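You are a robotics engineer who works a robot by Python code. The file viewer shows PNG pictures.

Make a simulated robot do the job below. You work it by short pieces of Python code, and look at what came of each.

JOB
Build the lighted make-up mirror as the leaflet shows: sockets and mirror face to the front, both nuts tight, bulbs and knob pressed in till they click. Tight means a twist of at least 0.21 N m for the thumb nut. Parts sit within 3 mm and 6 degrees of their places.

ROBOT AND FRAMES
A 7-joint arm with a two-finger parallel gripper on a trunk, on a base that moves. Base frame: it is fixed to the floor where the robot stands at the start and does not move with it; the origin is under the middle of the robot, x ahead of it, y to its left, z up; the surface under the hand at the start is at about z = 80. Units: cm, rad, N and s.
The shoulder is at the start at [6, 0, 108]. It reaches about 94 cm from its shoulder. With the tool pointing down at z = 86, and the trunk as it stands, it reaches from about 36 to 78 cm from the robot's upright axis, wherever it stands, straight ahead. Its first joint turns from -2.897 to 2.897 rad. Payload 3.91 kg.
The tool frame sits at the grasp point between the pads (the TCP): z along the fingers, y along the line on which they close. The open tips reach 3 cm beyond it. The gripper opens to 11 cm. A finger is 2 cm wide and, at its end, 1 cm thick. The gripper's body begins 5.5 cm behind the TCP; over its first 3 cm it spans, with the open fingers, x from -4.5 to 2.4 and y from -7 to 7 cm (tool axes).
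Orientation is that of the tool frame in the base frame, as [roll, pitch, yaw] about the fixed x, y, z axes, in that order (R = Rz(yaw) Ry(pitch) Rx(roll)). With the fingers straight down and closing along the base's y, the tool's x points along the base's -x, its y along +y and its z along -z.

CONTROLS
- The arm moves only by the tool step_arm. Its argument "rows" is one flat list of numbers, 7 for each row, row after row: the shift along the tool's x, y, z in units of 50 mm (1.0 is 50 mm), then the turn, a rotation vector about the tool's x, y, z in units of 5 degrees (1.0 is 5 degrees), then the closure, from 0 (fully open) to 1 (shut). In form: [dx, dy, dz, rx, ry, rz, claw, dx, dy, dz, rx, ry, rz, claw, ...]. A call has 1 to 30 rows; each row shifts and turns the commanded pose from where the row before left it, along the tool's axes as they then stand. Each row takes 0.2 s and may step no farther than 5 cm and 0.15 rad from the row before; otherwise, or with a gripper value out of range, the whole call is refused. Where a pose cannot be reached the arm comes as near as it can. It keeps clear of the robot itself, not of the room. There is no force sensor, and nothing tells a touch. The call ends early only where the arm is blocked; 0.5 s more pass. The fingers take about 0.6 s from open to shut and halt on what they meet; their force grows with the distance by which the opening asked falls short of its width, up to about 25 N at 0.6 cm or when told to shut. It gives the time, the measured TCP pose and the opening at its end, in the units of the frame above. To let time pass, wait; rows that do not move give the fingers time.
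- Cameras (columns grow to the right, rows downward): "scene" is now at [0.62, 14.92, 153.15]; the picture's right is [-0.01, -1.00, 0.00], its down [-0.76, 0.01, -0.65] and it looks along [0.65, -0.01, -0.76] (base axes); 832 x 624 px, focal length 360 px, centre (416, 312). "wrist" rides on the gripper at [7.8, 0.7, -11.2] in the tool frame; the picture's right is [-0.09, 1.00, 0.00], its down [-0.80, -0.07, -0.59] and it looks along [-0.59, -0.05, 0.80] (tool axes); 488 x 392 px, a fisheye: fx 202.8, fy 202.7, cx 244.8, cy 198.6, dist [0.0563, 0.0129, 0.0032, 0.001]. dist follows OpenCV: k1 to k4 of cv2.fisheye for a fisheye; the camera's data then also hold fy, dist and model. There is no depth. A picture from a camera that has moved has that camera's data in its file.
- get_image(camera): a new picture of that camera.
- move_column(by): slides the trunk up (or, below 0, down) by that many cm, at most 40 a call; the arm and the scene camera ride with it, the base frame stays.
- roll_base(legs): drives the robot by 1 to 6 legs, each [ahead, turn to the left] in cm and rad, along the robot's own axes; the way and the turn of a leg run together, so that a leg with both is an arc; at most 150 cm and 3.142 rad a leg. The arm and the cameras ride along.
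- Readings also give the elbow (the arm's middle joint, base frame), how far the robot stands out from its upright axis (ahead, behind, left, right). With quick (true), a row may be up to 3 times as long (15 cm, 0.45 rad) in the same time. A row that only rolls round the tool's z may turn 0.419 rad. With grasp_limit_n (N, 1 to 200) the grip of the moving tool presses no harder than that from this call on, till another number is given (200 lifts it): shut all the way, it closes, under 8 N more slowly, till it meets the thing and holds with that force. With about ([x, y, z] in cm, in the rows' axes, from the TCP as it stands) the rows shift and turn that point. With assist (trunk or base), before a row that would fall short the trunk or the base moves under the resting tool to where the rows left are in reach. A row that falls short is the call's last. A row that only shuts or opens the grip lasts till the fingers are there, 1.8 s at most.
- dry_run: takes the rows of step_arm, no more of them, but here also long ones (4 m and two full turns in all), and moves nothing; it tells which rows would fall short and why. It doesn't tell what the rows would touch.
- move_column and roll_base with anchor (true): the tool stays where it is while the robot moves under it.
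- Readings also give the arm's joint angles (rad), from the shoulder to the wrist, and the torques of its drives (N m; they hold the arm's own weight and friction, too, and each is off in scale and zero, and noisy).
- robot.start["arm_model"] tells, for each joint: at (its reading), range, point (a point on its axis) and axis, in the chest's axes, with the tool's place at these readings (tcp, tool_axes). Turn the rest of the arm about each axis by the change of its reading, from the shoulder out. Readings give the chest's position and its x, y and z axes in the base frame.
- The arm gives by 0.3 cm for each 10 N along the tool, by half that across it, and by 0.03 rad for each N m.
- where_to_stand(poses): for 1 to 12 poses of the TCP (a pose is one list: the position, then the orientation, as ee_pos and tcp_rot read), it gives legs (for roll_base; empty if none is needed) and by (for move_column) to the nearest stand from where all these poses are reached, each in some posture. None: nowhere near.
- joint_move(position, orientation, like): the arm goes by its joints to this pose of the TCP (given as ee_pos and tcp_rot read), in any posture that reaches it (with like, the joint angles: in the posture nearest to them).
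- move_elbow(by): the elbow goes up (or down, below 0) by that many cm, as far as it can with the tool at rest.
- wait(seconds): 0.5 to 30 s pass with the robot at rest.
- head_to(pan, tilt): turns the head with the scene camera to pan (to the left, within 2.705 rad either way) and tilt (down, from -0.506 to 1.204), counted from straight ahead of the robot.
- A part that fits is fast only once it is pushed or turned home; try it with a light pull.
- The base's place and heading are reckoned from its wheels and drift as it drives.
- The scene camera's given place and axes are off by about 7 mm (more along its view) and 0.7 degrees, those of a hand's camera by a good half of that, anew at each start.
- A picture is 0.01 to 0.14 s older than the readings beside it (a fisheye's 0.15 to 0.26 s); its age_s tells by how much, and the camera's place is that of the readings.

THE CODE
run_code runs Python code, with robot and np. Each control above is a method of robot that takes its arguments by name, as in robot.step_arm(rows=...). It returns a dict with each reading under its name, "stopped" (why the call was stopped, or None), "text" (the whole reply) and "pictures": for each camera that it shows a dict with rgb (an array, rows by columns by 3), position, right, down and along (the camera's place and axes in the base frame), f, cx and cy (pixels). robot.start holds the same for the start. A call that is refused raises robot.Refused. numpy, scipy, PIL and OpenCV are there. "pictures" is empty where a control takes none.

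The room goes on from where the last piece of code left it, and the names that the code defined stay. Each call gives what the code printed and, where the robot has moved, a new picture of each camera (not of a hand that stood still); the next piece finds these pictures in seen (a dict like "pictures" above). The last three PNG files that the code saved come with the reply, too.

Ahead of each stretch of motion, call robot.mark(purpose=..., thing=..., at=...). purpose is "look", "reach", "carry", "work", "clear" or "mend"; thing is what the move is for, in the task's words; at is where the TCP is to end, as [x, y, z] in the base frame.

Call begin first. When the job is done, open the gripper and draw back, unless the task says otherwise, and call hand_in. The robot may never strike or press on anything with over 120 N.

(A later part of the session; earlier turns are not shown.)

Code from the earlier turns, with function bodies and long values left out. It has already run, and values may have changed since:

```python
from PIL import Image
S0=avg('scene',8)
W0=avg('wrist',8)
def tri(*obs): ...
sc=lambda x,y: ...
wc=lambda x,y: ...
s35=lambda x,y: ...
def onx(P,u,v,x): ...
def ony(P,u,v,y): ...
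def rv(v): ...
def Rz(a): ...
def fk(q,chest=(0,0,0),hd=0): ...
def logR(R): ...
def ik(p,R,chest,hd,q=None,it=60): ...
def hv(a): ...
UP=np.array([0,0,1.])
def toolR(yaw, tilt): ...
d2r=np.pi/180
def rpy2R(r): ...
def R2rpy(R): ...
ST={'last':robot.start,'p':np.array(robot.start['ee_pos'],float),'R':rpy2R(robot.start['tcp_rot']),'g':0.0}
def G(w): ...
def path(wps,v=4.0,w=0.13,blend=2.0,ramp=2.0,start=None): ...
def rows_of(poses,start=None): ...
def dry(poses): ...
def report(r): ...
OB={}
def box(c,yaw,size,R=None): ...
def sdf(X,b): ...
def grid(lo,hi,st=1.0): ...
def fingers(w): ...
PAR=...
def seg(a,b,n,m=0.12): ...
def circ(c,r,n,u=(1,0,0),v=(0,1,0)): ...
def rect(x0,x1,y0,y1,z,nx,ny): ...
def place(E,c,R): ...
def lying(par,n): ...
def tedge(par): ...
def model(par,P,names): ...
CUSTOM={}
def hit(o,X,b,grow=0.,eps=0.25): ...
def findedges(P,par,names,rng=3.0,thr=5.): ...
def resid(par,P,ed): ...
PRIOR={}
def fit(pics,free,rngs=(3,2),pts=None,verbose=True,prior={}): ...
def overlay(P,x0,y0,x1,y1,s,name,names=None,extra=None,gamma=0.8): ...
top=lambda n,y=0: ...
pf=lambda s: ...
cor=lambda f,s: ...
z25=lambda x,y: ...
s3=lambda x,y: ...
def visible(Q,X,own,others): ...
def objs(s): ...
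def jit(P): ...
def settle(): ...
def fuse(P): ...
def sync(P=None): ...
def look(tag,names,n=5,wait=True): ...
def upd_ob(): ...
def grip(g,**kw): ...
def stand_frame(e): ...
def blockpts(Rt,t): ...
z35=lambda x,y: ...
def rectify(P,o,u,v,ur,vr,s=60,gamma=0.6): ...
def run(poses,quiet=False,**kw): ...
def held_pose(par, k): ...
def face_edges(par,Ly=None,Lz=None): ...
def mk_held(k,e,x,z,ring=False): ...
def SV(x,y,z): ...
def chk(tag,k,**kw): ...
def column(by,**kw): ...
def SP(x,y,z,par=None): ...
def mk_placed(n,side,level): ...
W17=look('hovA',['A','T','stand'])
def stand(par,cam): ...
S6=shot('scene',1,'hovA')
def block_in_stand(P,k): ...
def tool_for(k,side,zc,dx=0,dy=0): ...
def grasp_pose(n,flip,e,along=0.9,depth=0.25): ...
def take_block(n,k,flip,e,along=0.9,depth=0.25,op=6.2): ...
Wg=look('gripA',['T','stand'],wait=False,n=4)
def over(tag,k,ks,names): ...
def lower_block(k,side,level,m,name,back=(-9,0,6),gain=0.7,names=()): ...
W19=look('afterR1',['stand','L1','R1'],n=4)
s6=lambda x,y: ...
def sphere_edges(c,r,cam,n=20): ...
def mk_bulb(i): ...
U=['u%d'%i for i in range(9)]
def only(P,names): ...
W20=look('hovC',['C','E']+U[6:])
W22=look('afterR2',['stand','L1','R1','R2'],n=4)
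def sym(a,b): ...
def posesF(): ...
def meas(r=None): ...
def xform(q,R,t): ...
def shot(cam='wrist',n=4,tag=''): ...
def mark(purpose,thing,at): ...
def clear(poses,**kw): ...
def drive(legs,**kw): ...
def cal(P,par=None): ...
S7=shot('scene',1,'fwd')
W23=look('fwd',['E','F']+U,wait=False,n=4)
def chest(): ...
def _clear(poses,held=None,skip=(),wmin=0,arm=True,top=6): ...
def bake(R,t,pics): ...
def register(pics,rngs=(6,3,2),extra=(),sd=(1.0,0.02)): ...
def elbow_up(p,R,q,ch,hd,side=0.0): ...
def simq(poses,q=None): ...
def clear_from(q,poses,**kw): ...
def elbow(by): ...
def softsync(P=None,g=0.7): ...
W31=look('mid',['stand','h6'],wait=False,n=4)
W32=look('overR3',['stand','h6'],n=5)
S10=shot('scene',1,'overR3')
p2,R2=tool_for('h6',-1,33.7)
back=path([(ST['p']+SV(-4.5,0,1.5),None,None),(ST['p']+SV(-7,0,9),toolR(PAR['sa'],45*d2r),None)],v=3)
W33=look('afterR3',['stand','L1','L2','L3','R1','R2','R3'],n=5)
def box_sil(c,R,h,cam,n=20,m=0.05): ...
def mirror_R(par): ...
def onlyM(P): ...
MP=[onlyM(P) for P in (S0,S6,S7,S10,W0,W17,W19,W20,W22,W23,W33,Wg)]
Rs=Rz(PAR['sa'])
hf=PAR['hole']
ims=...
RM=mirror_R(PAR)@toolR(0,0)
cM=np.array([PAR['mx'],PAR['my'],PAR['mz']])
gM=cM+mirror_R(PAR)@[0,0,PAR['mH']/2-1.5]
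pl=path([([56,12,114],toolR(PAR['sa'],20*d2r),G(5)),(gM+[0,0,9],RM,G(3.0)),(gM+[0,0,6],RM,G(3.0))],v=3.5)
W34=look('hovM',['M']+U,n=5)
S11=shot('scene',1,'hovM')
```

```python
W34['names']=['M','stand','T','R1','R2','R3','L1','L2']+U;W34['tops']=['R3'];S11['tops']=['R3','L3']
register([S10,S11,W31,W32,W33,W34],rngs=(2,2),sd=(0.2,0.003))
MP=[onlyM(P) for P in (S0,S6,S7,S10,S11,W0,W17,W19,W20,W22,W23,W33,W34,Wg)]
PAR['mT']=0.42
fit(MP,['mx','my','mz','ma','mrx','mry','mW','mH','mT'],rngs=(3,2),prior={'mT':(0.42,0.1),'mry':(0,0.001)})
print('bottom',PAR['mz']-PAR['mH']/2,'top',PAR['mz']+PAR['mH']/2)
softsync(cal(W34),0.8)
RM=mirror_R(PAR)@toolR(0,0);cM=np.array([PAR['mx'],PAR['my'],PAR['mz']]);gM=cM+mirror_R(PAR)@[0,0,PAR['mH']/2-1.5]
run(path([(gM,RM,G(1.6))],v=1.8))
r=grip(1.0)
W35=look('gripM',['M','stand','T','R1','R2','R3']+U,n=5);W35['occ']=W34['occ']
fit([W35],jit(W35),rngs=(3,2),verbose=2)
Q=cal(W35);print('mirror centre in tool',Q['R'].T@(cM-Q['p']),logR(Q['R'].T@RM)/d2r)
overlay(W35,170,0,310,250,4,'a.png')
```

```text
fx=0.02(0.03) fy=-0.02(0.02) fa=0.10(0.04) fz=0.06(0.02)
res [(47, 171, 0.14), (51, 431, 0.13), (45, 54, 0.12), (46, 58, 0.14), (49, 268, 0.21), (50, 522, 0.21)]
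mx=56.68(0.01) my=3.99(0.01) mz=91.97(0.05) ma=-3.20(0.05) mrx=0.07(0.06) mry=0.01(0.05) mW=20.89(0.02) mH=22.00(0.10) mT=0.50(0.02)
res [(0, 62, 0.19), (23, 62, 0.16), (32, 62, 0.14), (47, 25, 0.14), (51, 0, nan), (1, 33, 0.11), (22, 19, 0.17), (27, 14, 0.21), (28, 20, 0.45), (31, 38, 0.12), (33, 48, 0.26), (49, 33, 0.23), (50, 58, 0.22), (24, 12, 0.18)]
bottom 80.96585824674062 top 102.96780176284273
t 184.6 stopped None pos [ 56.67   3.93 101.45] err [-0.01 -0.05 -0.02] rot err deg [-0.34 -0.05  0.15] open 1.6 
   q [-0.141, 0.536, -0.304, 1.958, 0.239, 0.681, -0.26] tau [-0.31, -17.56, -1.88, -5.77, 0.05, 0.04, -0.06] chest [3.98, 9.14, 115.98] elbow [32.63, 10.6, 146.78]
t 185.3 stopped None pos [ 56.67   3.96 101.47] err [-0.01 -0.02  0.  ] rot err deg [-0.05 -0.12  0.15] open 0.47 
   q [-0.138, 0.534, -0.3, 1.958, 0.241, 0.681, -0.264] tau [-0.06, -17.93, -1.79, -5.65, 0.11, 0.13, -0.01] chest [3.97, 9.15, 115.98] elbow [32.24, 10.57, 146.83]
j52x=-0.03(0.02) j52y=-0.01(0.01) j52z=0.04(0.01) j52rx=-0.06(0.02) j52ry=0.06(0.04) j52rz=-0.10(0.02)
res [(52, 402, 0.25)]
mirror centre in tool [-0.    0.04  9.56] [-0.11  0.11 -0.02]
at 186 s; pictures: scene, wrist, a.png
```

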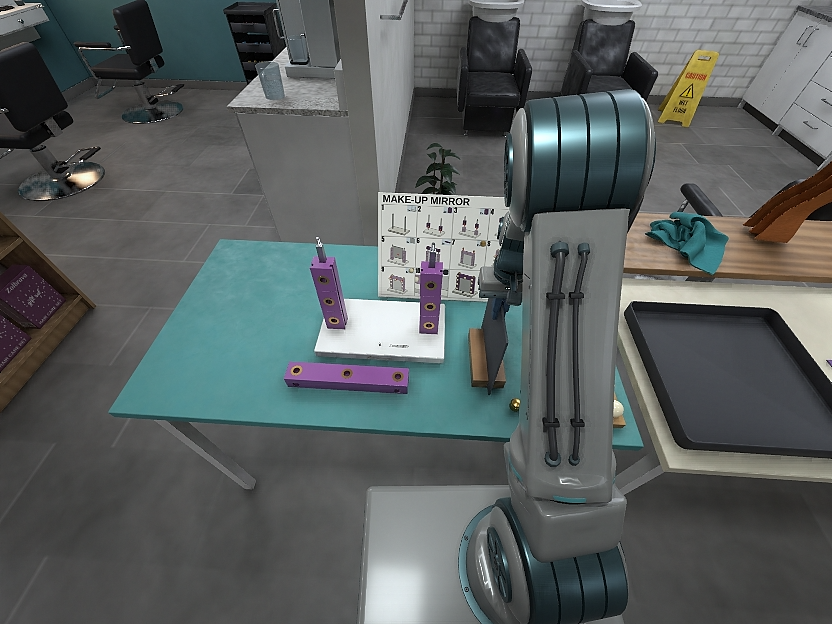

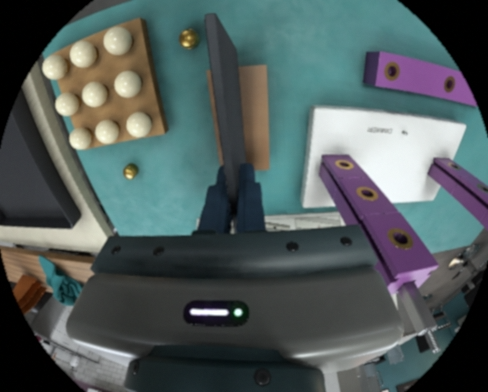

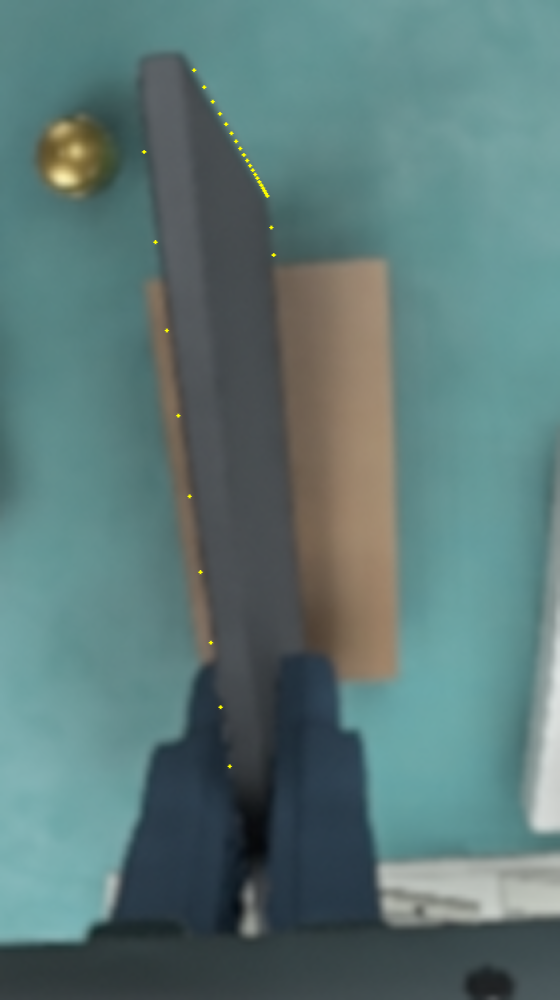

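```python
PAR.update(nx=0.,ny=0.,nz=9.55,nrx=0.,nry=0.,nrz=0.)
PRIOR.update(nx=(0,0.06),ny=(0,0.03),nz=(9.55,0.04),nrx=(0,0.004),nry=(0,0.003),nrz=(0,0.003))
def mirror_in_tool(par):
    # turned about the middle of the pads
    R=rv([par['nrx'],par['nry'],par['nrz']]);piv=np.array([0,0,1.]);return R,piv+R@(np.array([0,0,par['nz']])-piv)+[par['nx'],par['ny'],0]
def heldM(par,P):
    Rm,c=mirror_in_tool(par);R=P['R']@Rm;c=P['p']+P['R']@c;h=np.array([par['mW'],par['mT'],par['mH']])/2
    X,T,B=box_sil(c,R,h,np.array(P['position']),n=30,m=0.03)
    X2,T2=place([seg([h[0],-h[1],-h[2]],[h[0],h[1],-h[2]],4,0.3)],c,R)
    return np.vstack([X,X2]),np.vstack([T,T2]),B
CUSTOM['hM']=heldM;HM=['nx','ny','nz','nrx','nry','nrz']
def mirror_tool(zb,dx=0,dy=0):
    Rm,c=mirror_in_tool(PAR);R=toolR(PAR['sa']-np.pi/2,0)@Rm.T
    return SP(-PAR['hole']+1.0+dx,dy,zb+PAR['mH']/2)-R@c,R
heldm=grid([-10.45,-.25,-1.45],[10.45,.25,20.55]);OB.pop('mirror')
pm,Rm_=mirror_tool(23.3);pm0,_=mirror_tool(24.5,dx=-5)
g0=ST['p'].copy()
pl=path([(g0+[0,0,3.5],None,None,0.35),(g0+[-1,0,9],None,None,0.8),([54,11,121],toolR(-55*d2r,0),None),([57,26,127.5],Rm_,None),(pm0,Rm_,None,0.8),(pm,Rm_,None,0.5)],v=3.5,w=0.11)
clear(pl,held=heldm,top=8)
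mark('carry','mirror',mirror_tool(0)[0]);run(pl)
W36=look('overM',['hM','stand','T','R1','R2','R3','L1','L2','L3'],n=6);W36['tops']=['L3','R3']
S12=shot('scene',1,'overM')
fit([W36],jit(W36)+HM,rngs=(3,2),verbose=2)
def mirror_corners(P):
    Q=cal(P);Rm,c=mirror_in_tool(PAR);R=Q['R']@Rm;c=Q['p']+Q['R']@c;Rs=Rz(PAR['sa'])
    return np.array([Rs.T@(c+R@[s*PAR['mW']/2,0,PAR['mH']/2]-SP(-PAR['hole']+1,0,0)) for s in(1,-1)]),logR(toolR(PAR['sa']-np.pi/2,0).T@R)/d2r
print(*mirror_corners(W36),W36['p']-ST['p'])
overlay(W36,190,10,290,170,7,'a.png',gamma=0.6)
```

```text
27 rows; nearest: -1.3 held-mstand@0 | 0.8 held-L3@26 | 0.8 held-R3@26 | 1.2 held-table@0 | 1.6 held-postL@26 | 1.6 held-postR@26 | 4.8 held-nut1@1 | 6.2 body-R3@0 ; arm (12.4, 'wrist', 'postR', 0)
   ik end [-0.63  0.63 -0.46  1.03  0.27  1.54  1.88  0.  ] worst err 0.0 margin [2.13 1.43 2.07 0.61 2.6  0.47 1.09] elbow [ 31.54  22.2  144.76]
t 191.7 stopped None pos [ 65.49  31.26 126.8 ] err [ 0.04 -0.03  0.03] rot err deg [-0.18 -0.08  0.23] open 0.47 
   q [-0.632, 0.621, -0.456, 1.04, 0.257, 1.531, 1.88] tau [-0.35, -23.39, -2.86, -8.56, 0.06, -0.06, -0.06] chest [4.01, 9.17, 116.0] elbow [31.36, 22.13, 145.04]
j53x=-0.01(0.03) j53y=0.02(0.03) j53z=-0.00(0.03) j53rx=0.07(0.04) j53ry=0.07(0.03) j53rz=-0.01(0.06) nx=-0.02(0.02) ny=0.02(0.01) nz=9.56(0.04) nrx=0.18(0.06) nry=-0.01(0.14) nrz=-0.08(0.09)
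res [(53, 241, 0.14)]
[[ -0.19  10.41  23.29]
 [ -0.09 -10.48  23.35]] [ 0.16 -0.17 -0.28] [-0.07  0.03  0.04]
at 192 s; pictures: scene, wrist, a.png
```

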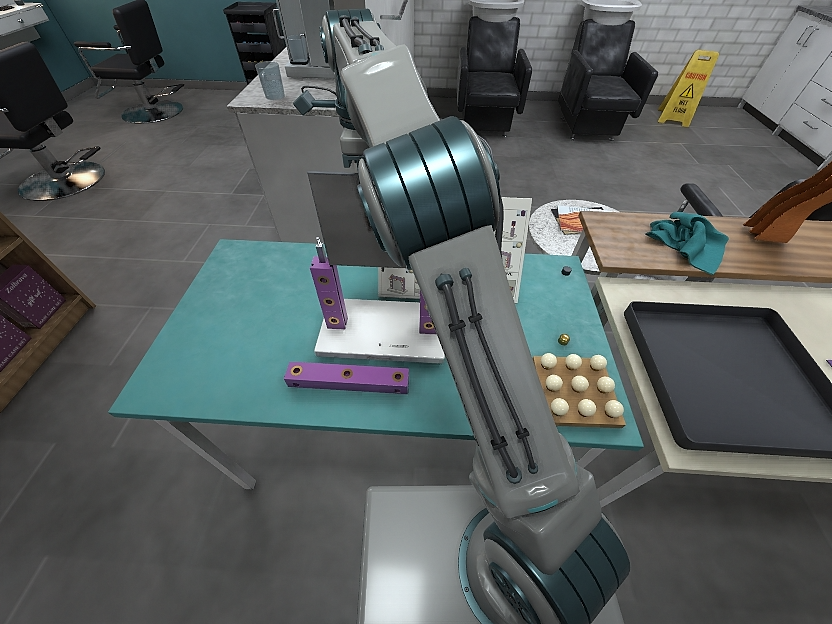

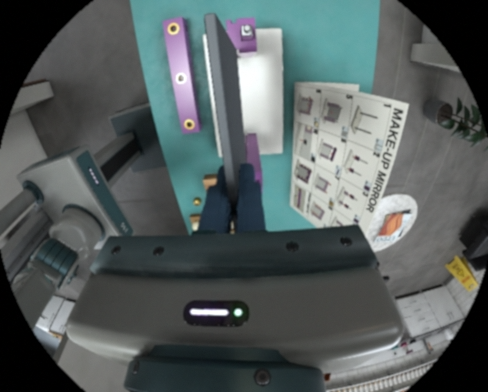

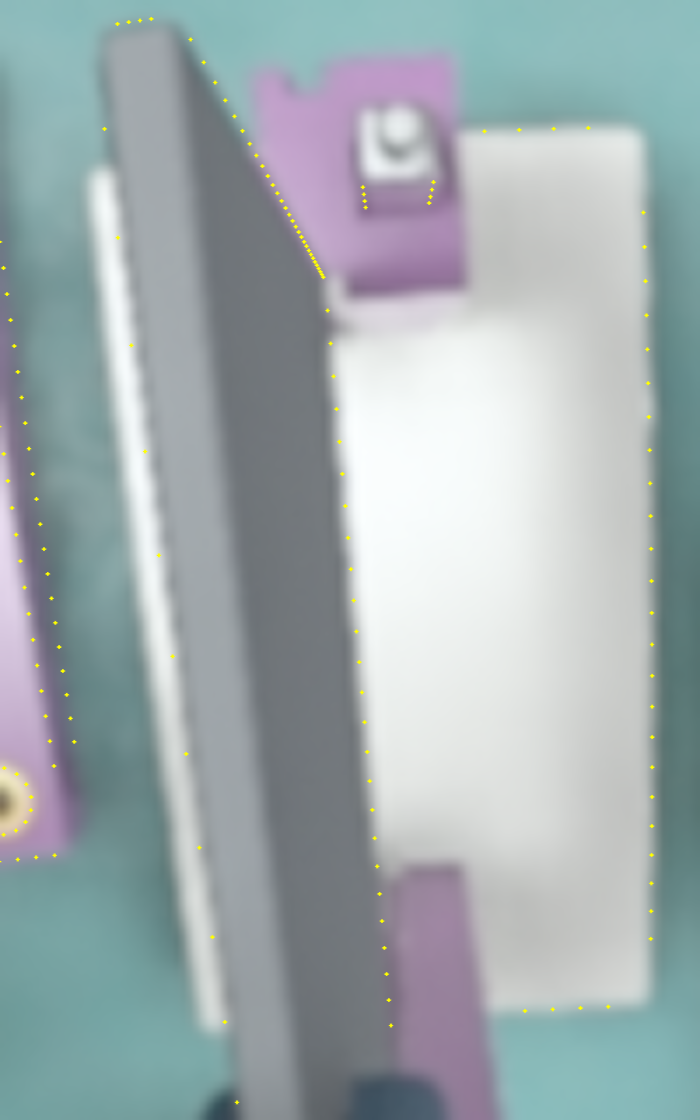

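```python
def toptrace(side):
    o=[(0,-2.5),(0.68,-2.5),(0.68,-1.97),(1.32,-1.97),(1.32,-2.5),(3.9,-2.5),(3.9,0),(3.9,2.5),(1.32,2.5),(1.32,1.97),(0.68,1.97),(0.68,2.5),(0,2.5),(2.6,-2.5),(2.6,2.5)]
    return np.array([SP(-PAR['hole']+x,side*PAR['sp']/2+y,22.5) for x,y in o])
def topface(side):
    def f(par,P):
        R=Rz(par['sa']);c=SP(-par['hole'],side*par['sp']/2,22.5,par);W=par['W']/2;H=3.9
        return (*place([seg([H,-W,0],[H,W,0],10),seg([1.5,-W,0],[H,-W,0],5),seg([1.5,W,0],[H,W,0],5)],c,R),[])
    return f
CUSTOM['tL']=topface(1);CUSTOM['tR']=topface(-1)
def correct_mirror(P,zb,gain=1.0):
    c,a=mirror_corners(P);mid=c.mean(0);Rw=toolR(PAR['sa']-np.pi/2,0)
    dR=rv(-gain*Rw@(a*d2r));piv=SP(-PAR['hole']+1,0,0)+SV(*mid)
    return piv+dR@(ST['p']-piv)+SV(-gain*mid[0],-gain*mid[1],zb-mid[2]),dR@ST['R']
p,R=correct_mirror(W36,22.85)
run(path([(p,R,None)],v=0.4,blend=1.0))
def lookM(tag):
    P=look(tag,['hM','stand','T','R1','R2','R3','L1','L2','L3','tL'],n=6)
    fit([P],jit(P)+HM,rngs=(2,2),verbose=2);print(*mirror_corners(P),'err',P['p']-ST['p'],logR(P['R']@ST['R'].T)/d2r,ST['last']['joint torques']);return P
W37=lookM('overM2')
tt=np.vstack([toptrace(1),toptrace(-1)])
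Image.fromarray(np.hstack([overlay(W37,215,10,270,70,12,None,extra=tt,gamma=0.7),overlay(W37,225,115,265,175,12,None,extra=tt,gamma=0.7)])).save('a.png')
```

```text
t 192.9 stopped None pos [ 65.35  31.24 126.34] err [-0.18 -0.02  0.04] rot err deg [-0.33  0.15 -0.01] open 0.47 
   q [-0.634, 0.621, -0.457, 1.052, 0.257, 1.52, 1.887] tau [0.0, -22.08, -2.78, -8.57, 0.04, -0.01, -0.07] chest [4.0, 9.16, 116.0] elbow [31.36, 22.13, 145.04]
j55x=0.00(0.03) j55y=0.02(0.03) j55z=0.01(0.03) j55rx=0.05(0.04) j55ry=0.03(0.03) j55rz=0.00(0.06) nx=-0.02(0.02) ny=0.02(0.01) nz=9.57(0.04) nrx=0.17(0.06) nry=0.01(0.14) nrz=-0.08(0.10)
res [(55, 251, 0.18)]
[[ -0.11  10.37  22.8 ]
 [ -0.17 -10.52  22.85]] [ 0.13 -0.15  0.17] err [-0.19  0.02 -0.  ] [-0.38  0.11  0.03] [-0.03, -22.58, -2.82, -8.81, 0.04, 0.02, 0.01]
at 193 s; pictures: scene, wrist, a.png
```

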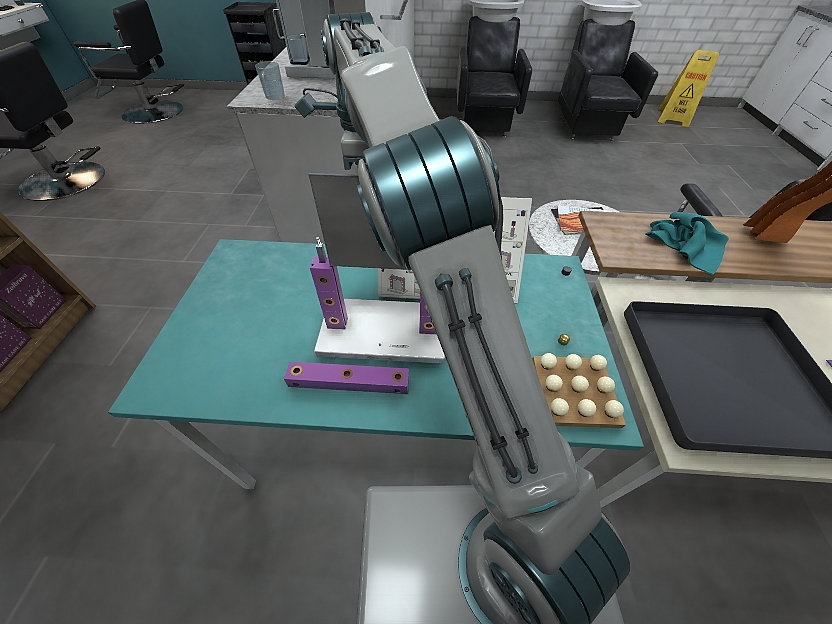

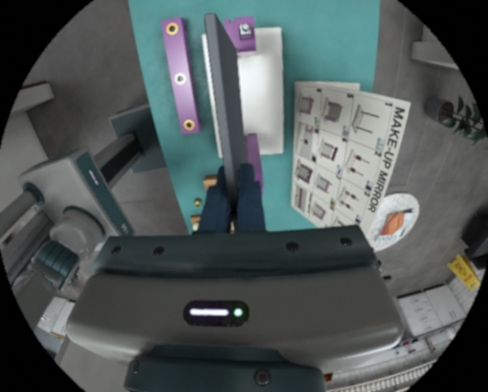

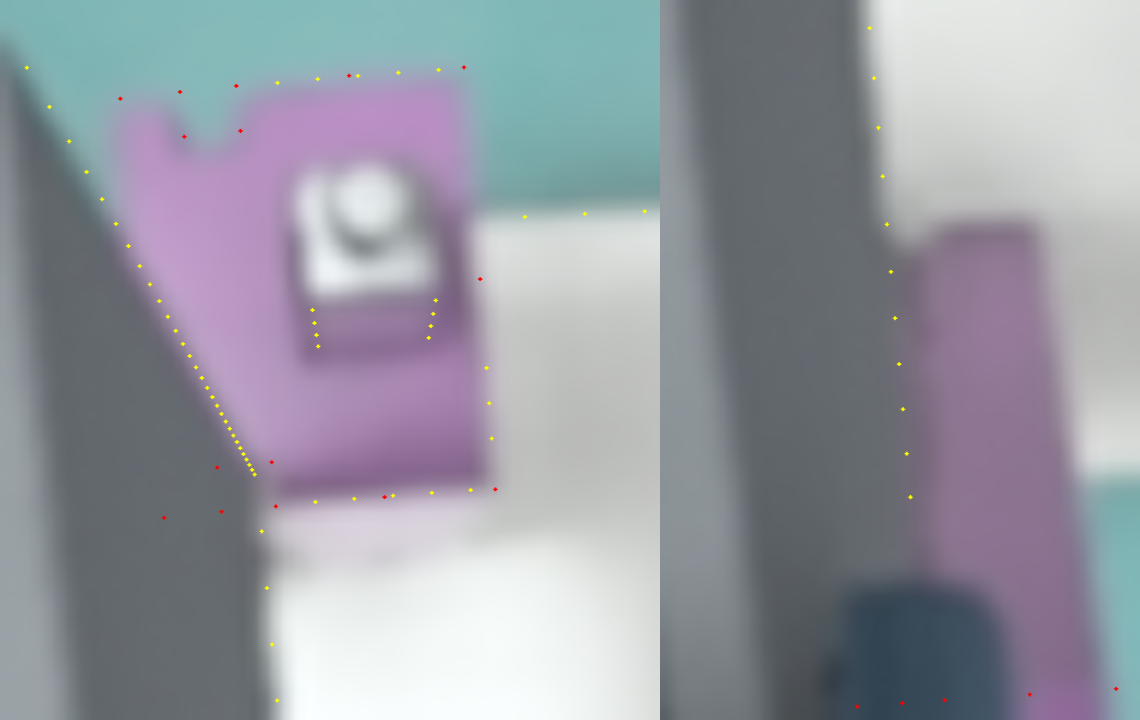

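```python
run(path([(ST['p']+SV(0.15,0.07,-0.15),rv([0,0,-0.1*d2r])@ST['R'],None)],v=0.2,blend=1.0),quiet=True)
W38=lookM('overM3')
Image.fromarray(np.hstack([overlay(W38,215,10,270,70,9,None,extra=tt,gamma=0.7),overlay(W38,225,115,265,175,9,None,extra=tt,gamma=0.7)])).save('a.png')
```

```text
j56x=-0.02(0.03) j56y=0.02(0.03) j56z=0.01(0.03) j56rx=0.03(0.04) j56ry=0.09(0.03) j56rz=0.02(0.05) nx=-0.02(0.02) ny=0.02(0.01) nz=9.56(0.04) nrx=0.16(0.06) nry=0.02(0.14) nrz=-0.08(0.10)
res [(56, 255, 0.16)]
[[  0.1   10.47  22.69]
 [  0.03 -10.42  22.73]] [ 0.23 -0.1   0.18] err [-0.07  0.02  0.04] [-0.31  0.16  0.1 ] [-0.12, -22.77, -3.28, -8.58, 0.06, -0.1, 0.0]
at 195 s; pictures: scene, wrist, a.png
```

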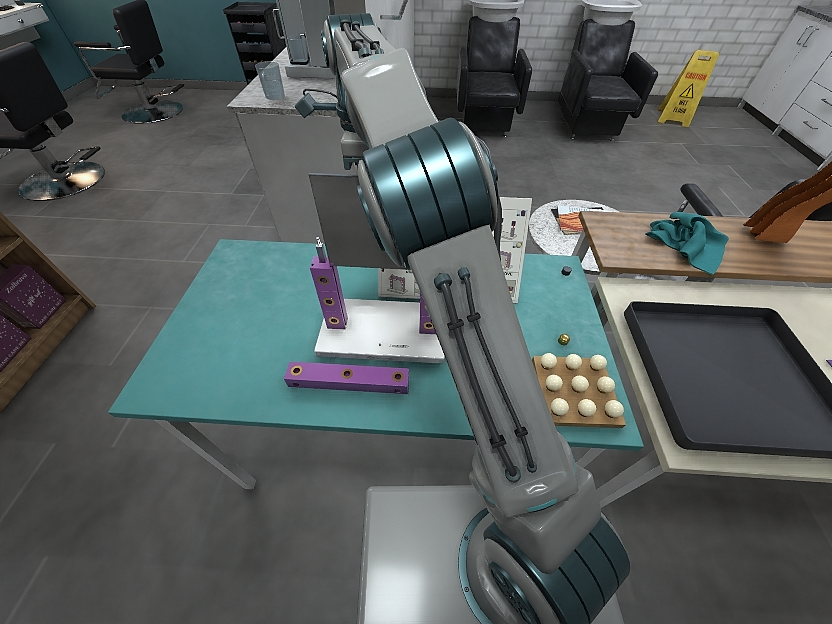

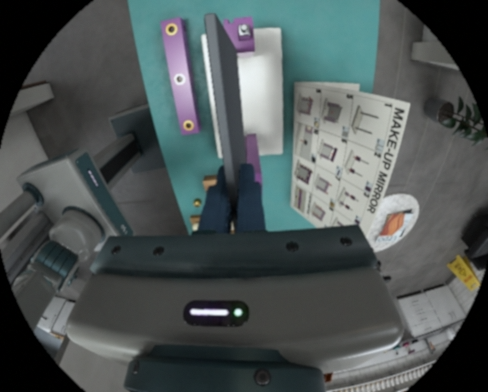

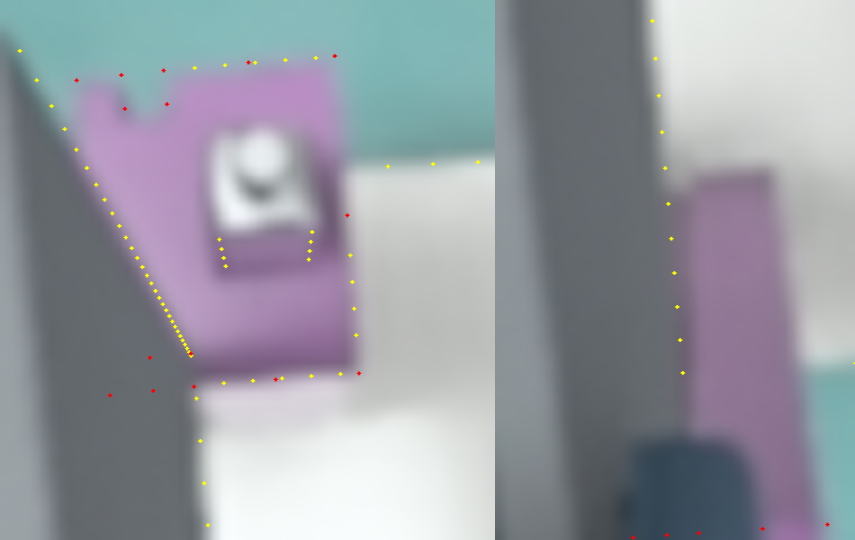

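```python
mark('work','mirror',mirror_tool(0)[0])
run(path([(ST['p']+SV(-0.02,-0.02,-0.6),None,None)],v=0.2,blend=1.0),quiet=True)
W39=lookM('inM')
```

```text
j57x=-0.01(0.03) j57y=0.01(0.03) j57z=0.01(0.03) j57rx=0.02(0.04) j57ry=0.05(0.03) j57rz=0.01(0.05) nx=-0.02(0.02) ny=0.02(0.01) nz=9.56(0.04) nrx=0.17(0.06) nry=0.02(0.14) nrz=-0.07(0.10)
res [(57, 254, 0.17)]
[[  0.08  10.43  22.03]
 [  0.01 -10.45  22.08]] [ 0.09 -0.13  0.19] err [-0.13  0.03 -0.03] [-0.34  0.06  0.11] [-0.51, -22.76, -3.04, -8.41, 0.0, 0.09, 0.0]
at 196 s; pictures: scene, wrist
```

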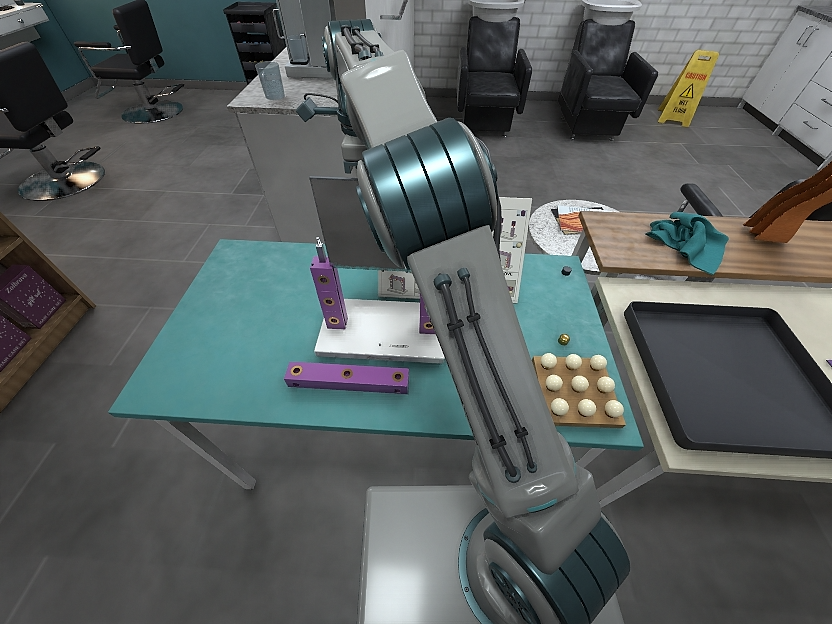

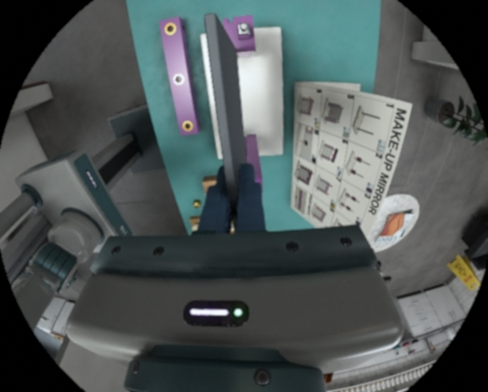

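```python
z0=22.05;p0=ST['p'].copy();R0=rv([0,0,-0.1*d2r])@ST['R']
def mz(z): return p0+[0,0,z-z0]
for zj in (15,7.5):
    r=run(path([(mz(zj+0.7),R0,None),(mz(zj-0.6),R0,None,0.35)],v=1.4,blend=1.5))
    er=meas()[0]-ST['p'];assert er[2]<0.25,er
r=run(path([(mz(1.0),R0,None),(mz(0.25),R0,None,0.4)],v=1.4,blend=1.5))
W40=lookM('lowM')
```

```text
t 198.6 stopped None pos [ 65.5   31.02 118.64] err [-0.17 -0.27  0.74] rot err deg [ 0.44 -0.2   0.25] open 0.47 
   q [-0.642, 0.641, -0.438, 1.246, 0.276, 1.304, 1.857] tau [-3.2, -13.47, -0.35, -5.3, 0.54, -0.28, 0.06] chest [3.92, 9.16, 115.91] elbow [31.81, 22.88, 144.36]
Traceback (most recent call last):
  File "code61", line 6, in <module>
    er=meas()[0]-ST['p'];assert er[2]<0.25,er
                                ^^^^^^^^^^
AssertionError: [-0.17 -0.27  0.74]
at 199 s; pictures: scene, wrist
```

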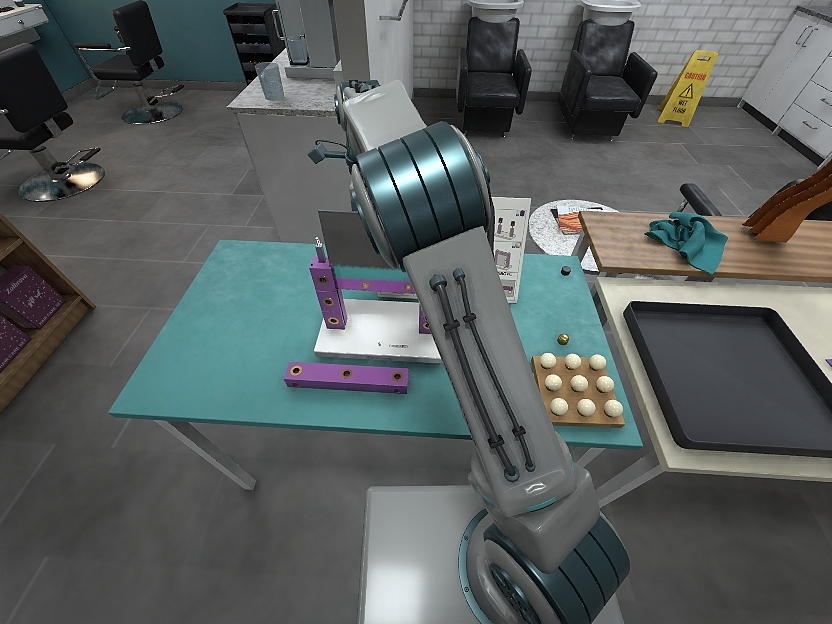

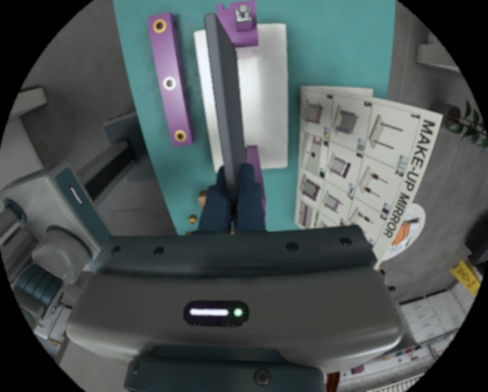

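```python
PRIOR.update(nx=(0,0.2),nz=(9.55,0.1),nry=(0,0.01))
W40=lookM('stuckM')
mark('mend','mirror',mz(15.3))
run(path([(mz(15.35),R0,None)],v=0.4,blend=1.0),quiet=True)
W41=lookM('backM')
tt2=np.vstack([tt,tt-[0,0,7.5]])
Image.fromarray(np.hstack([overlay(P,200,0,275,75,8,None,extra=tt,gamma=0.7) for P in (W40,W41)])).save('a.png')
```

```text
j58x=-0.01(0.03) j58y=0.00(0.02) j58z=-0.01(0.03) j58rx=0.00(0.04) j58ry=0.01(0.03) j58rz=-0.01(0.05) nx=-0.01(0.03) ny=0.01(0.02) nz=9.60(0.09) nrx=0.20(0.07) nry=0.02(0.30) nrz=-0.06(0.10)
res [(58, 241, 0.16)]
[[  0.09  10.52  15.23]
 [ -0.01 -10.36  15.  ]] [-0.14  0.63  0.27] err [-0.24 -0.14  0.74] [ 0.43 -0.24  0.15] [-3.25, -14.0, 0.14, -4.8, 0.68, -0.27, 0.02]
j59x=-0.01(0.03) j59y=0.03(0.03) j59z=0.01(0.03) j59rx=0.08(0.04) j59ry=0.05(0.03) j59rz=-0.01(0.05) nx=-0.02(0.03) ny=0.01(0.02) nz=9.60(0.09) nrx=0.17(0.07) nry=-0.01(0.29) nrz=-0.04(0.10)
res [(59, 239, 0.17)]
[[  0.07  10.48  15.27]
 [ -0.   -10.4   15.28]] [ 0.13 -0.04  0.2 ] err [-0.11  0.01 -0.05] [-0.28  0.09  0.25] [-0.32, -22.73, -3.07, -9.09, 0.18, 0.07, 0.0]
at 201 s; pictures: scene, wrist, a.png
```

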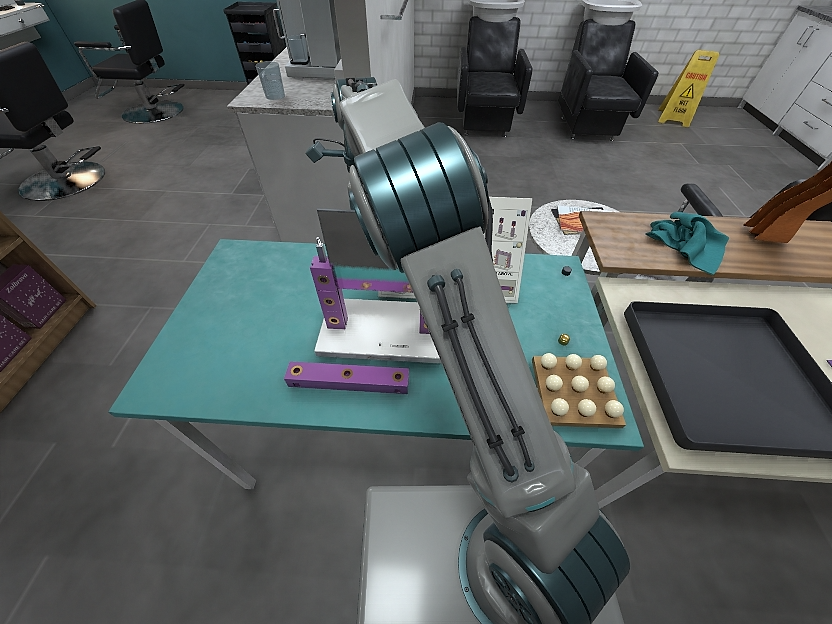

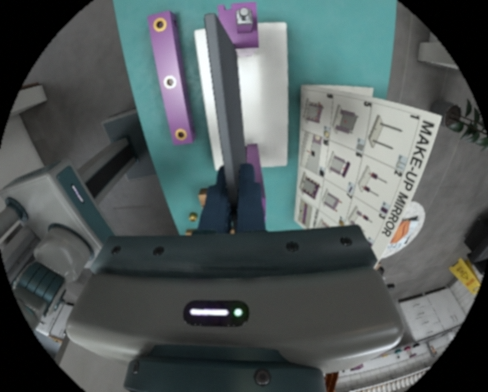

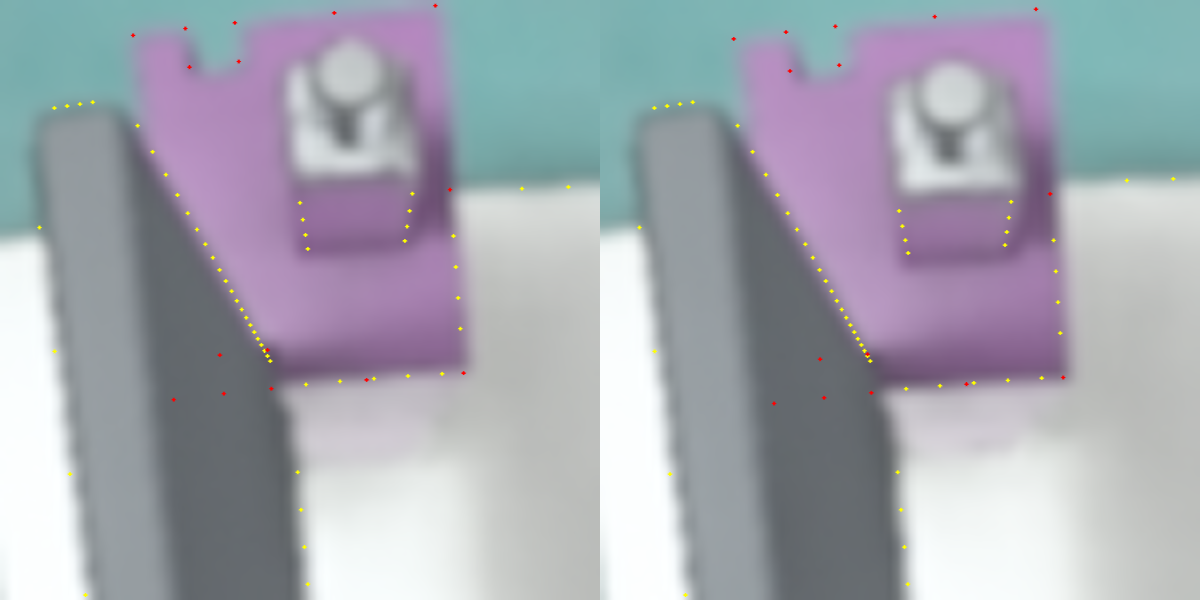

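```python
p0=p0+SV(-0.03,-0.12,0);R0=rv([0,0,-0.12*d2r])@R0
mark('work','mirror',mirror_tool(0)[0])
r=run(path([(mz(15.4),R0,None),(mz(14.75),R0,None)],v=0.15,blend=1.0))
W42=lookM('tryM')
```

```text
t 202.2 stopped None pos [ 65.41  31.   118.63] err [-0.22 -0.18  0.38] rot err deg [ 0.26 -0.25 -0.15] open 0.47 
   q [-0.646, 0.635, -0.442, 1.253, 0.272, 1.302, 1.864] tau [-0.58, -19.18, -2.02, -7.27, 0.19, -0.18, 0.02] chest [4.04, 9.2, 115.94] elbow [31.31, 22.75, 144.32]
j60x=-0.02(0.03) j60y=0.02(0.03) j60z=-0.00(0.03) j60rx=0.03(0.04) j60ry=0.05(0.03) j60rz=0.02(0.05) nx=-0.01(0.03) ny=0.01(0.02) nz=9.61(0.09) nrx=0.21(0.07) nry=-0.02(0.30) nrz=-0.08(0.10)
res [(60, 238, 0.17)]
[[  0.14  10.39  15.21]
 [ -0.08 -10.49  15.04]] [-0.18  0.46  0.61] err [-0.21 -0.11  0.4 ] [ 0.25 -0.3  -0.1 ] [-0.91, -19.29, -2.32, -7.15, 0.12, -0.25, 0.05]
at 203 s; pictures: scene, wrist
```

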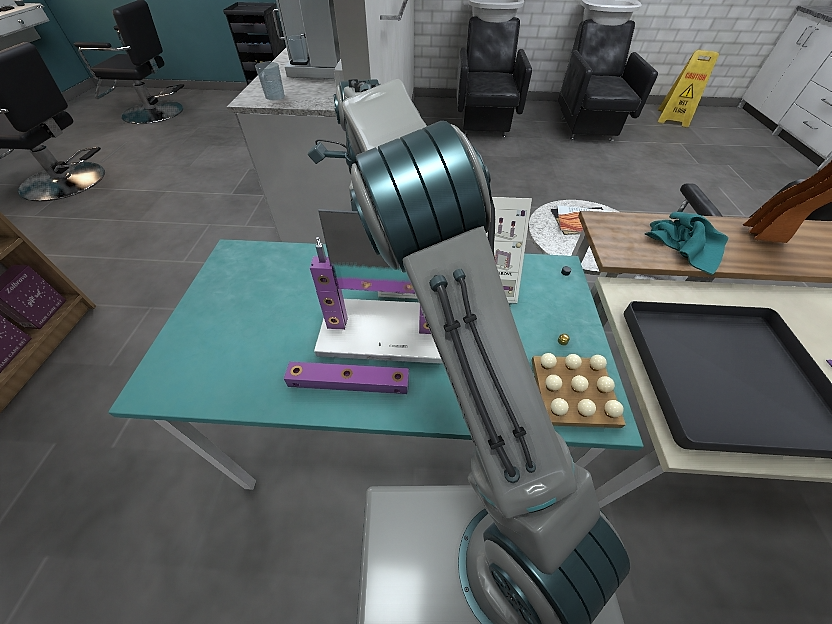

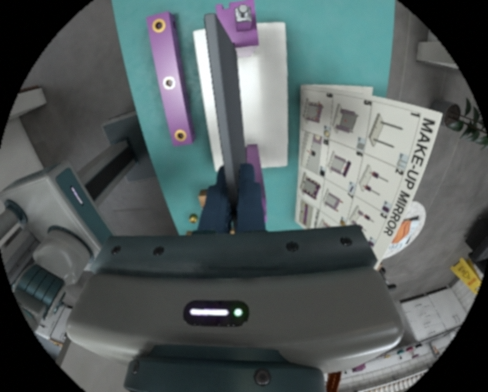

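```python
mark('mend','mirror',mz(15.5))
R0=rv([0,0,0.58*d2r])@R0;p0=p0+SV(-0.02,0.05,0)
run(path([(mz(15.3),None,None),(mz(15.6),R0,None)],v=0.3,blend=1.0),quiet=True)
mark('work','mirror',mirror_tool(0)[0])
r=run(path([(mz(14.75),R0,None)],v=0.2,blend=1.0))
W43=lookM('tryM2')
```

```text
t 205.2 stopped None pos [ 65.42  31.21 118.45] err [-0.19 -0.02  0.2 ] rot err deg [-0.07 -0.16 -0.09] open 0.47 
   q [-0.648, 0.641, -0.44, 1.25, 0.267, 1.302, 1.861] tau [-0.46, -22.08, -3.25, -8.41, 0.07, -0.17, -0.01] chest [3.97, 9.19, 115.98] elbow [31.67, 22.78, 144.6]
j61x=-0.02(0.03) j61y=0.03(0.03) j61z=-0.00(0.03) j61rx=0.06(0.04) j61ry=0.06(0.03) j61rz=-0.03(0.05) nx=-0.02(0.03) ny=0.01(0.02) nz=9.60(0.09) nrx=0.18(0.07) nry=-0.05(0.30) nrz=-0.04(0.10)
res [(61, 239, 0.15)]
[[  0.02  10.47  14.87]
 [  0.   -10.41  14.83]] [-0.07  0.1   0.05] err [-0.15  0.03  0.12] [-0.09 -0.16 -0.04] [-0.39, -22.59, -3.15, -8.87, 0.12, -0.03, -0.01]
at 206 s; pictures: scene, wrist
```

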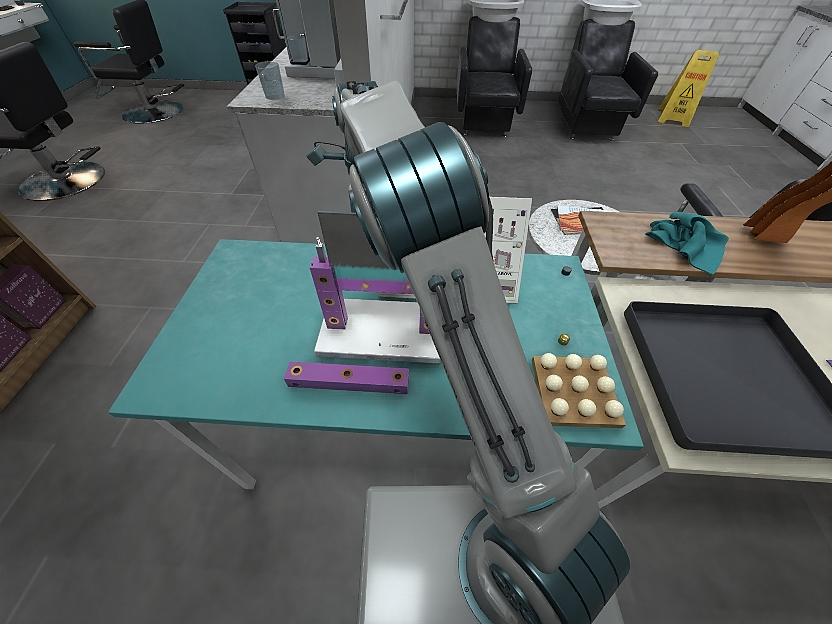

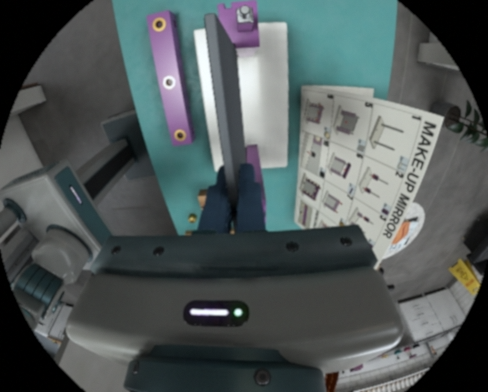

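```python
def resist():
    er=meas()[0]-ST['p'];return er[2]
run(path([(mz(14.2),R0,None)],v=0.3,blend=1.0));assert resist()<0.28
run(path([(mz(8.3),R0,None),(mz(7.2),R0,None,0.25)],v=1.4,blend=1.5))
W44=lookM('joint2')
```

```text
t 206.6 stopped None pos [ 65.44  31.2  117.74] err [-0.17 -0.03  0.04] rot err deg [-0.07 -0.16 -0.09] open 0.47 
   q [-0.648, 0.644, -0.438, 1.26, 0.269, 1.288, 1.857] tau [0.19, -23.07, -3.25, -8.61, 0.17, -0.25, 0.0] chest [3.98, 9.18, 115.98] elbow [31.4, 22.95, 144.27]
t 208.6 stopped None pos [ 65.5   31.18 110.95] err [-0.11 -0.05  0.25] rot err deg [-0.07 -0.16 -0.09] open 0.47 
   q [-0.646, 0.7, -0.417, 1.37, 0.293, 1.127, 1.834] tau [-0.76, -23.33, -3.66, -8.72, 0.0, -0.03, 0.02] chest [3.96, 9.18, 115.98] elbow [32.71, 23.89, 142.85]
j62x=-0.03(0.02) j62y=0.04(0.03) j62z=-0.02(0.02) j62rx=0.11(0.04) j62ry=0.06(0.04) j62rz=-0.00(0.05) nx=-0.01(0.03) ny=0.01(0.02) nz=9.60(0.09) nrx=0.22(0.06) nry=-0.31(0.43) nrz=-0.08(0.10)
res [(62, 243, 0.16)]
[[  0.03  10.38   7.31]
 [  0.01 -10.5    7.37]] [-0.03 -0.16  0.04] err [-0.12  0.01  0.19] [-0.15 -0.16 -0.09] [-0.01, -23.46, -3.37, -8.34, 0.11, -0.11, -0.04]
at 209 s; pictures: scene, wrist
```

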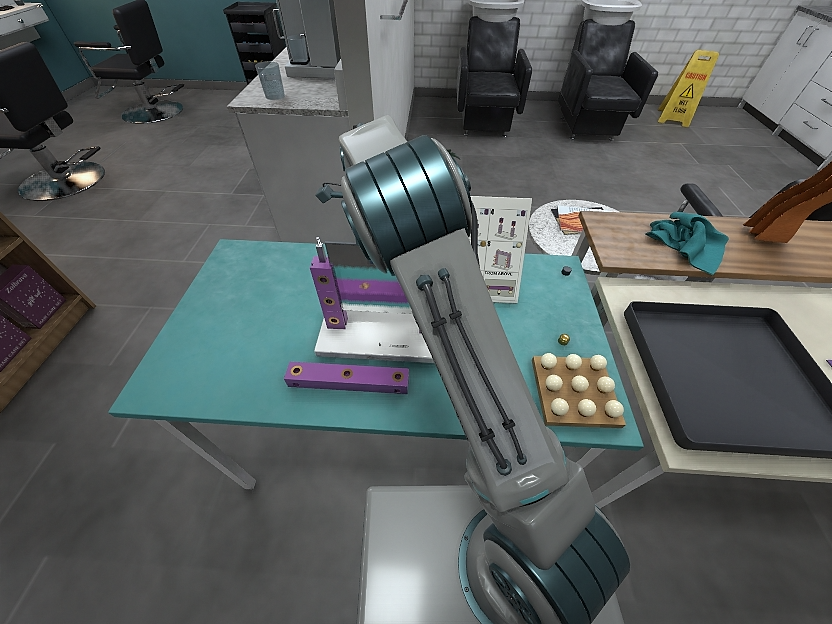

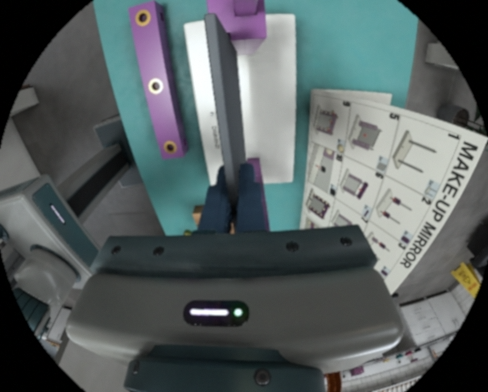

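```python
run(path([(mz(6.5),R0,None)],v=0.4,blend=1.0));assert resist()<0.35
pl=path([(mz(1.0),R0,None),(mz(-0.1),R0,None,0.3)],v=1.4,blend=1.5);clear(pl);run(pl)
W45=lookM('seatM')
```

```text
t 210.0 stopped None pos [ 65.63  31.33 110.06] err [0.02 0.1  0.06] rot err deg [-0.13 -0.16 -0.09] open 0.47 
   q [-0.644, 0.71, -0.414, 1.374, 0.297, 1.117, 1.834] tau [-0.79, -23.86, -3.36, -8.49, 0.09, -0.15, -0.02] chest [3.97, 9.18, 115.98] elbow [32.76, 23.89, 142.46]
9 rows; nearest: 2.9 cam-postL@8 | 6.5 body-R3@8 | 7.1 body-postR@8 | 7.6 cam-L3@8 | 8.4 body-postL@6 | 8.5 body-L3@8 ; arm (9.0, 'wrist', 'postR', 8)
   ik end [-0.63  0.79 -0.39  1.42  0.33  0.98  1.81  0.  ] worst err 0.0 margin [2.22 1.27 2.15 1.14 2.53 0.9  1.17] elbow [ 34.98  24.99 140.22]
t 212.1 stopped None pos [ 65.54  31.22 103.72] err [-0.07 -0.01  0.32] rot err deg [-0.4   0.09 -0.04] open 0.47 
   q [-0.632, 0.791, -0.389, 1.422, 0.325, 0.995, 1.813] tau [0.6, -20.48, -3.95, -6.45, -0.23, -0.4, 0.09] chest [3.98, 9.26, 116.04] elbow [35.02, 25.08, 140.12]
j63x=-0.00(0.02) j63y=0.06(0.02) j63z=-0.01(0.02) j63rx=0.10(0.04) j63ry=0.01(0.04) j63rz=-0.03(0.05) nx=0.09(0.03) ny=0.01(0.02) nz=9.57(0.09) nrx=0.19(0.06) nry=-0.11(0.54) nrz=0.05(0.12)
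res [(63, 211, 0.13)]
[[  0.09  10.56   0.21]
 [  0.04 -10.33   0.29]] [ 0.11 -0.24  0.15] err [-0.05  0.09  0.36] [-0.39  0.09 -0.05] [0.74, -20.9, -3.81, -6.19, -0.08, -0.43, -0.1]
at 213 s; pictures: scene, wrist
```

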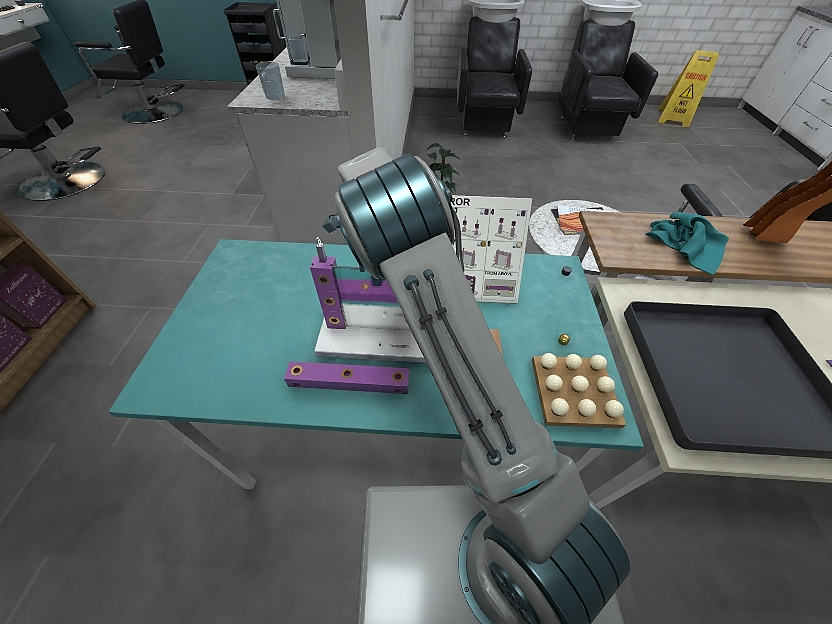

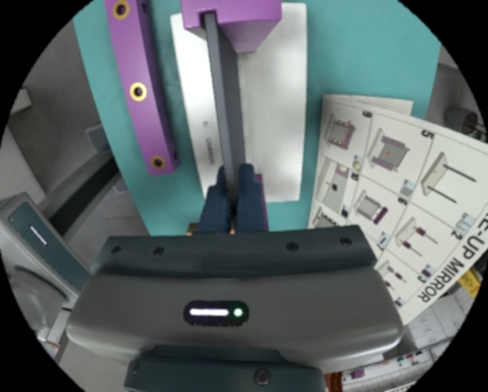

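```python
mark('clear','mirror',ST['p']+[0,0,6])
run([(ST['p']+[0,0,0.2],ST['R'],G(3.0))],quiet=True);grip(G(3.0),quiet=True)
OB['mirror']=box(SP(-1.62,0,11.1),PAR['sa'],[0.5,20.9,22.2])
ET=20*d2r;gT,RT_,yT=grasp_pose('T',False,ET,0.5,0.15)
g0=ST['p'].copy()
pl=path([(g0+[0,0,7],None,None),(g0+[-9,3,8],None,G(5)),(gT+[0,0,16],RT_,G(6.3)),(gT+[0,0,7],RT_,G(6.3))],v=4)
clear(pl+[(gT,RT_,G(6.2))],skip=('bar','table'))
mark('reach','top bar',gT);run(pl)
ALL=['stand','R1','R2','R3','L1','L2','L3']
W46=look('hovT',['T']+ALL,n=5);W46['occ']=[OB['mirror']]
t0=[PAR[k] for k in objs('T')]
fit([W46],objs('T')+jit(W46),rngs=(3,2),verbose=2);print(t0,W46['p']-ST['p'])
overlay(W46,100,0,480,250,2.4,'a.png')
```

```text
13 rows; nearest: 1.1 fing-mirror@0 | 1.6 fing-base@12 | 3.7 cam-postL@0 | 4.5 body-base@12 | 5.1 body-mirror@0 | 7.2 body-postR@0 ; arm (8.9, 'fore', 'mirror', 12)
   ik end [-0.36  0.95  0.21  1.92  0.95  0.16  1.17  0.  ] worst err 0.0 margin [2.07 1.11 2.14 0.58 1.91 0.92 1.09] elbow [ 41.01  21.03 135.2 ]
t 216.7 stopped None pos [50.84 38.87 90.72] err [ 0.    0.03 -0.02] rot err deg [-0.19 -0.13  0.02] open 6.34 
   q [-0.463, 0.766, 0.079, 1.979, 0.862, 0.304, 1.344] tau [-0.59, -20.39, 0.12, -4.24, 0.09, 0.17, 0.06] chest [4.0, 9.24, 116.03] elbow [36.14, 21.72, 140.83]
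Tx=50.91(0.03) Ty=39.34(0.03) Ta=-4.37(0.12) j64x=-0.06(0.02) j64y=0.09(0.02) j64z=-0.02(0.02) j64rx=0.10(0.05) j64ry=0.15(0.05) j64rz=0.12(0.06)
res [(64, 144, 0.25)]
[50.88060069193462, 39.34036354610765, -0.07964725068552324] [-0.03  0.05  0.03]
at 217 s; pictures: scene, wrist, a.png
```

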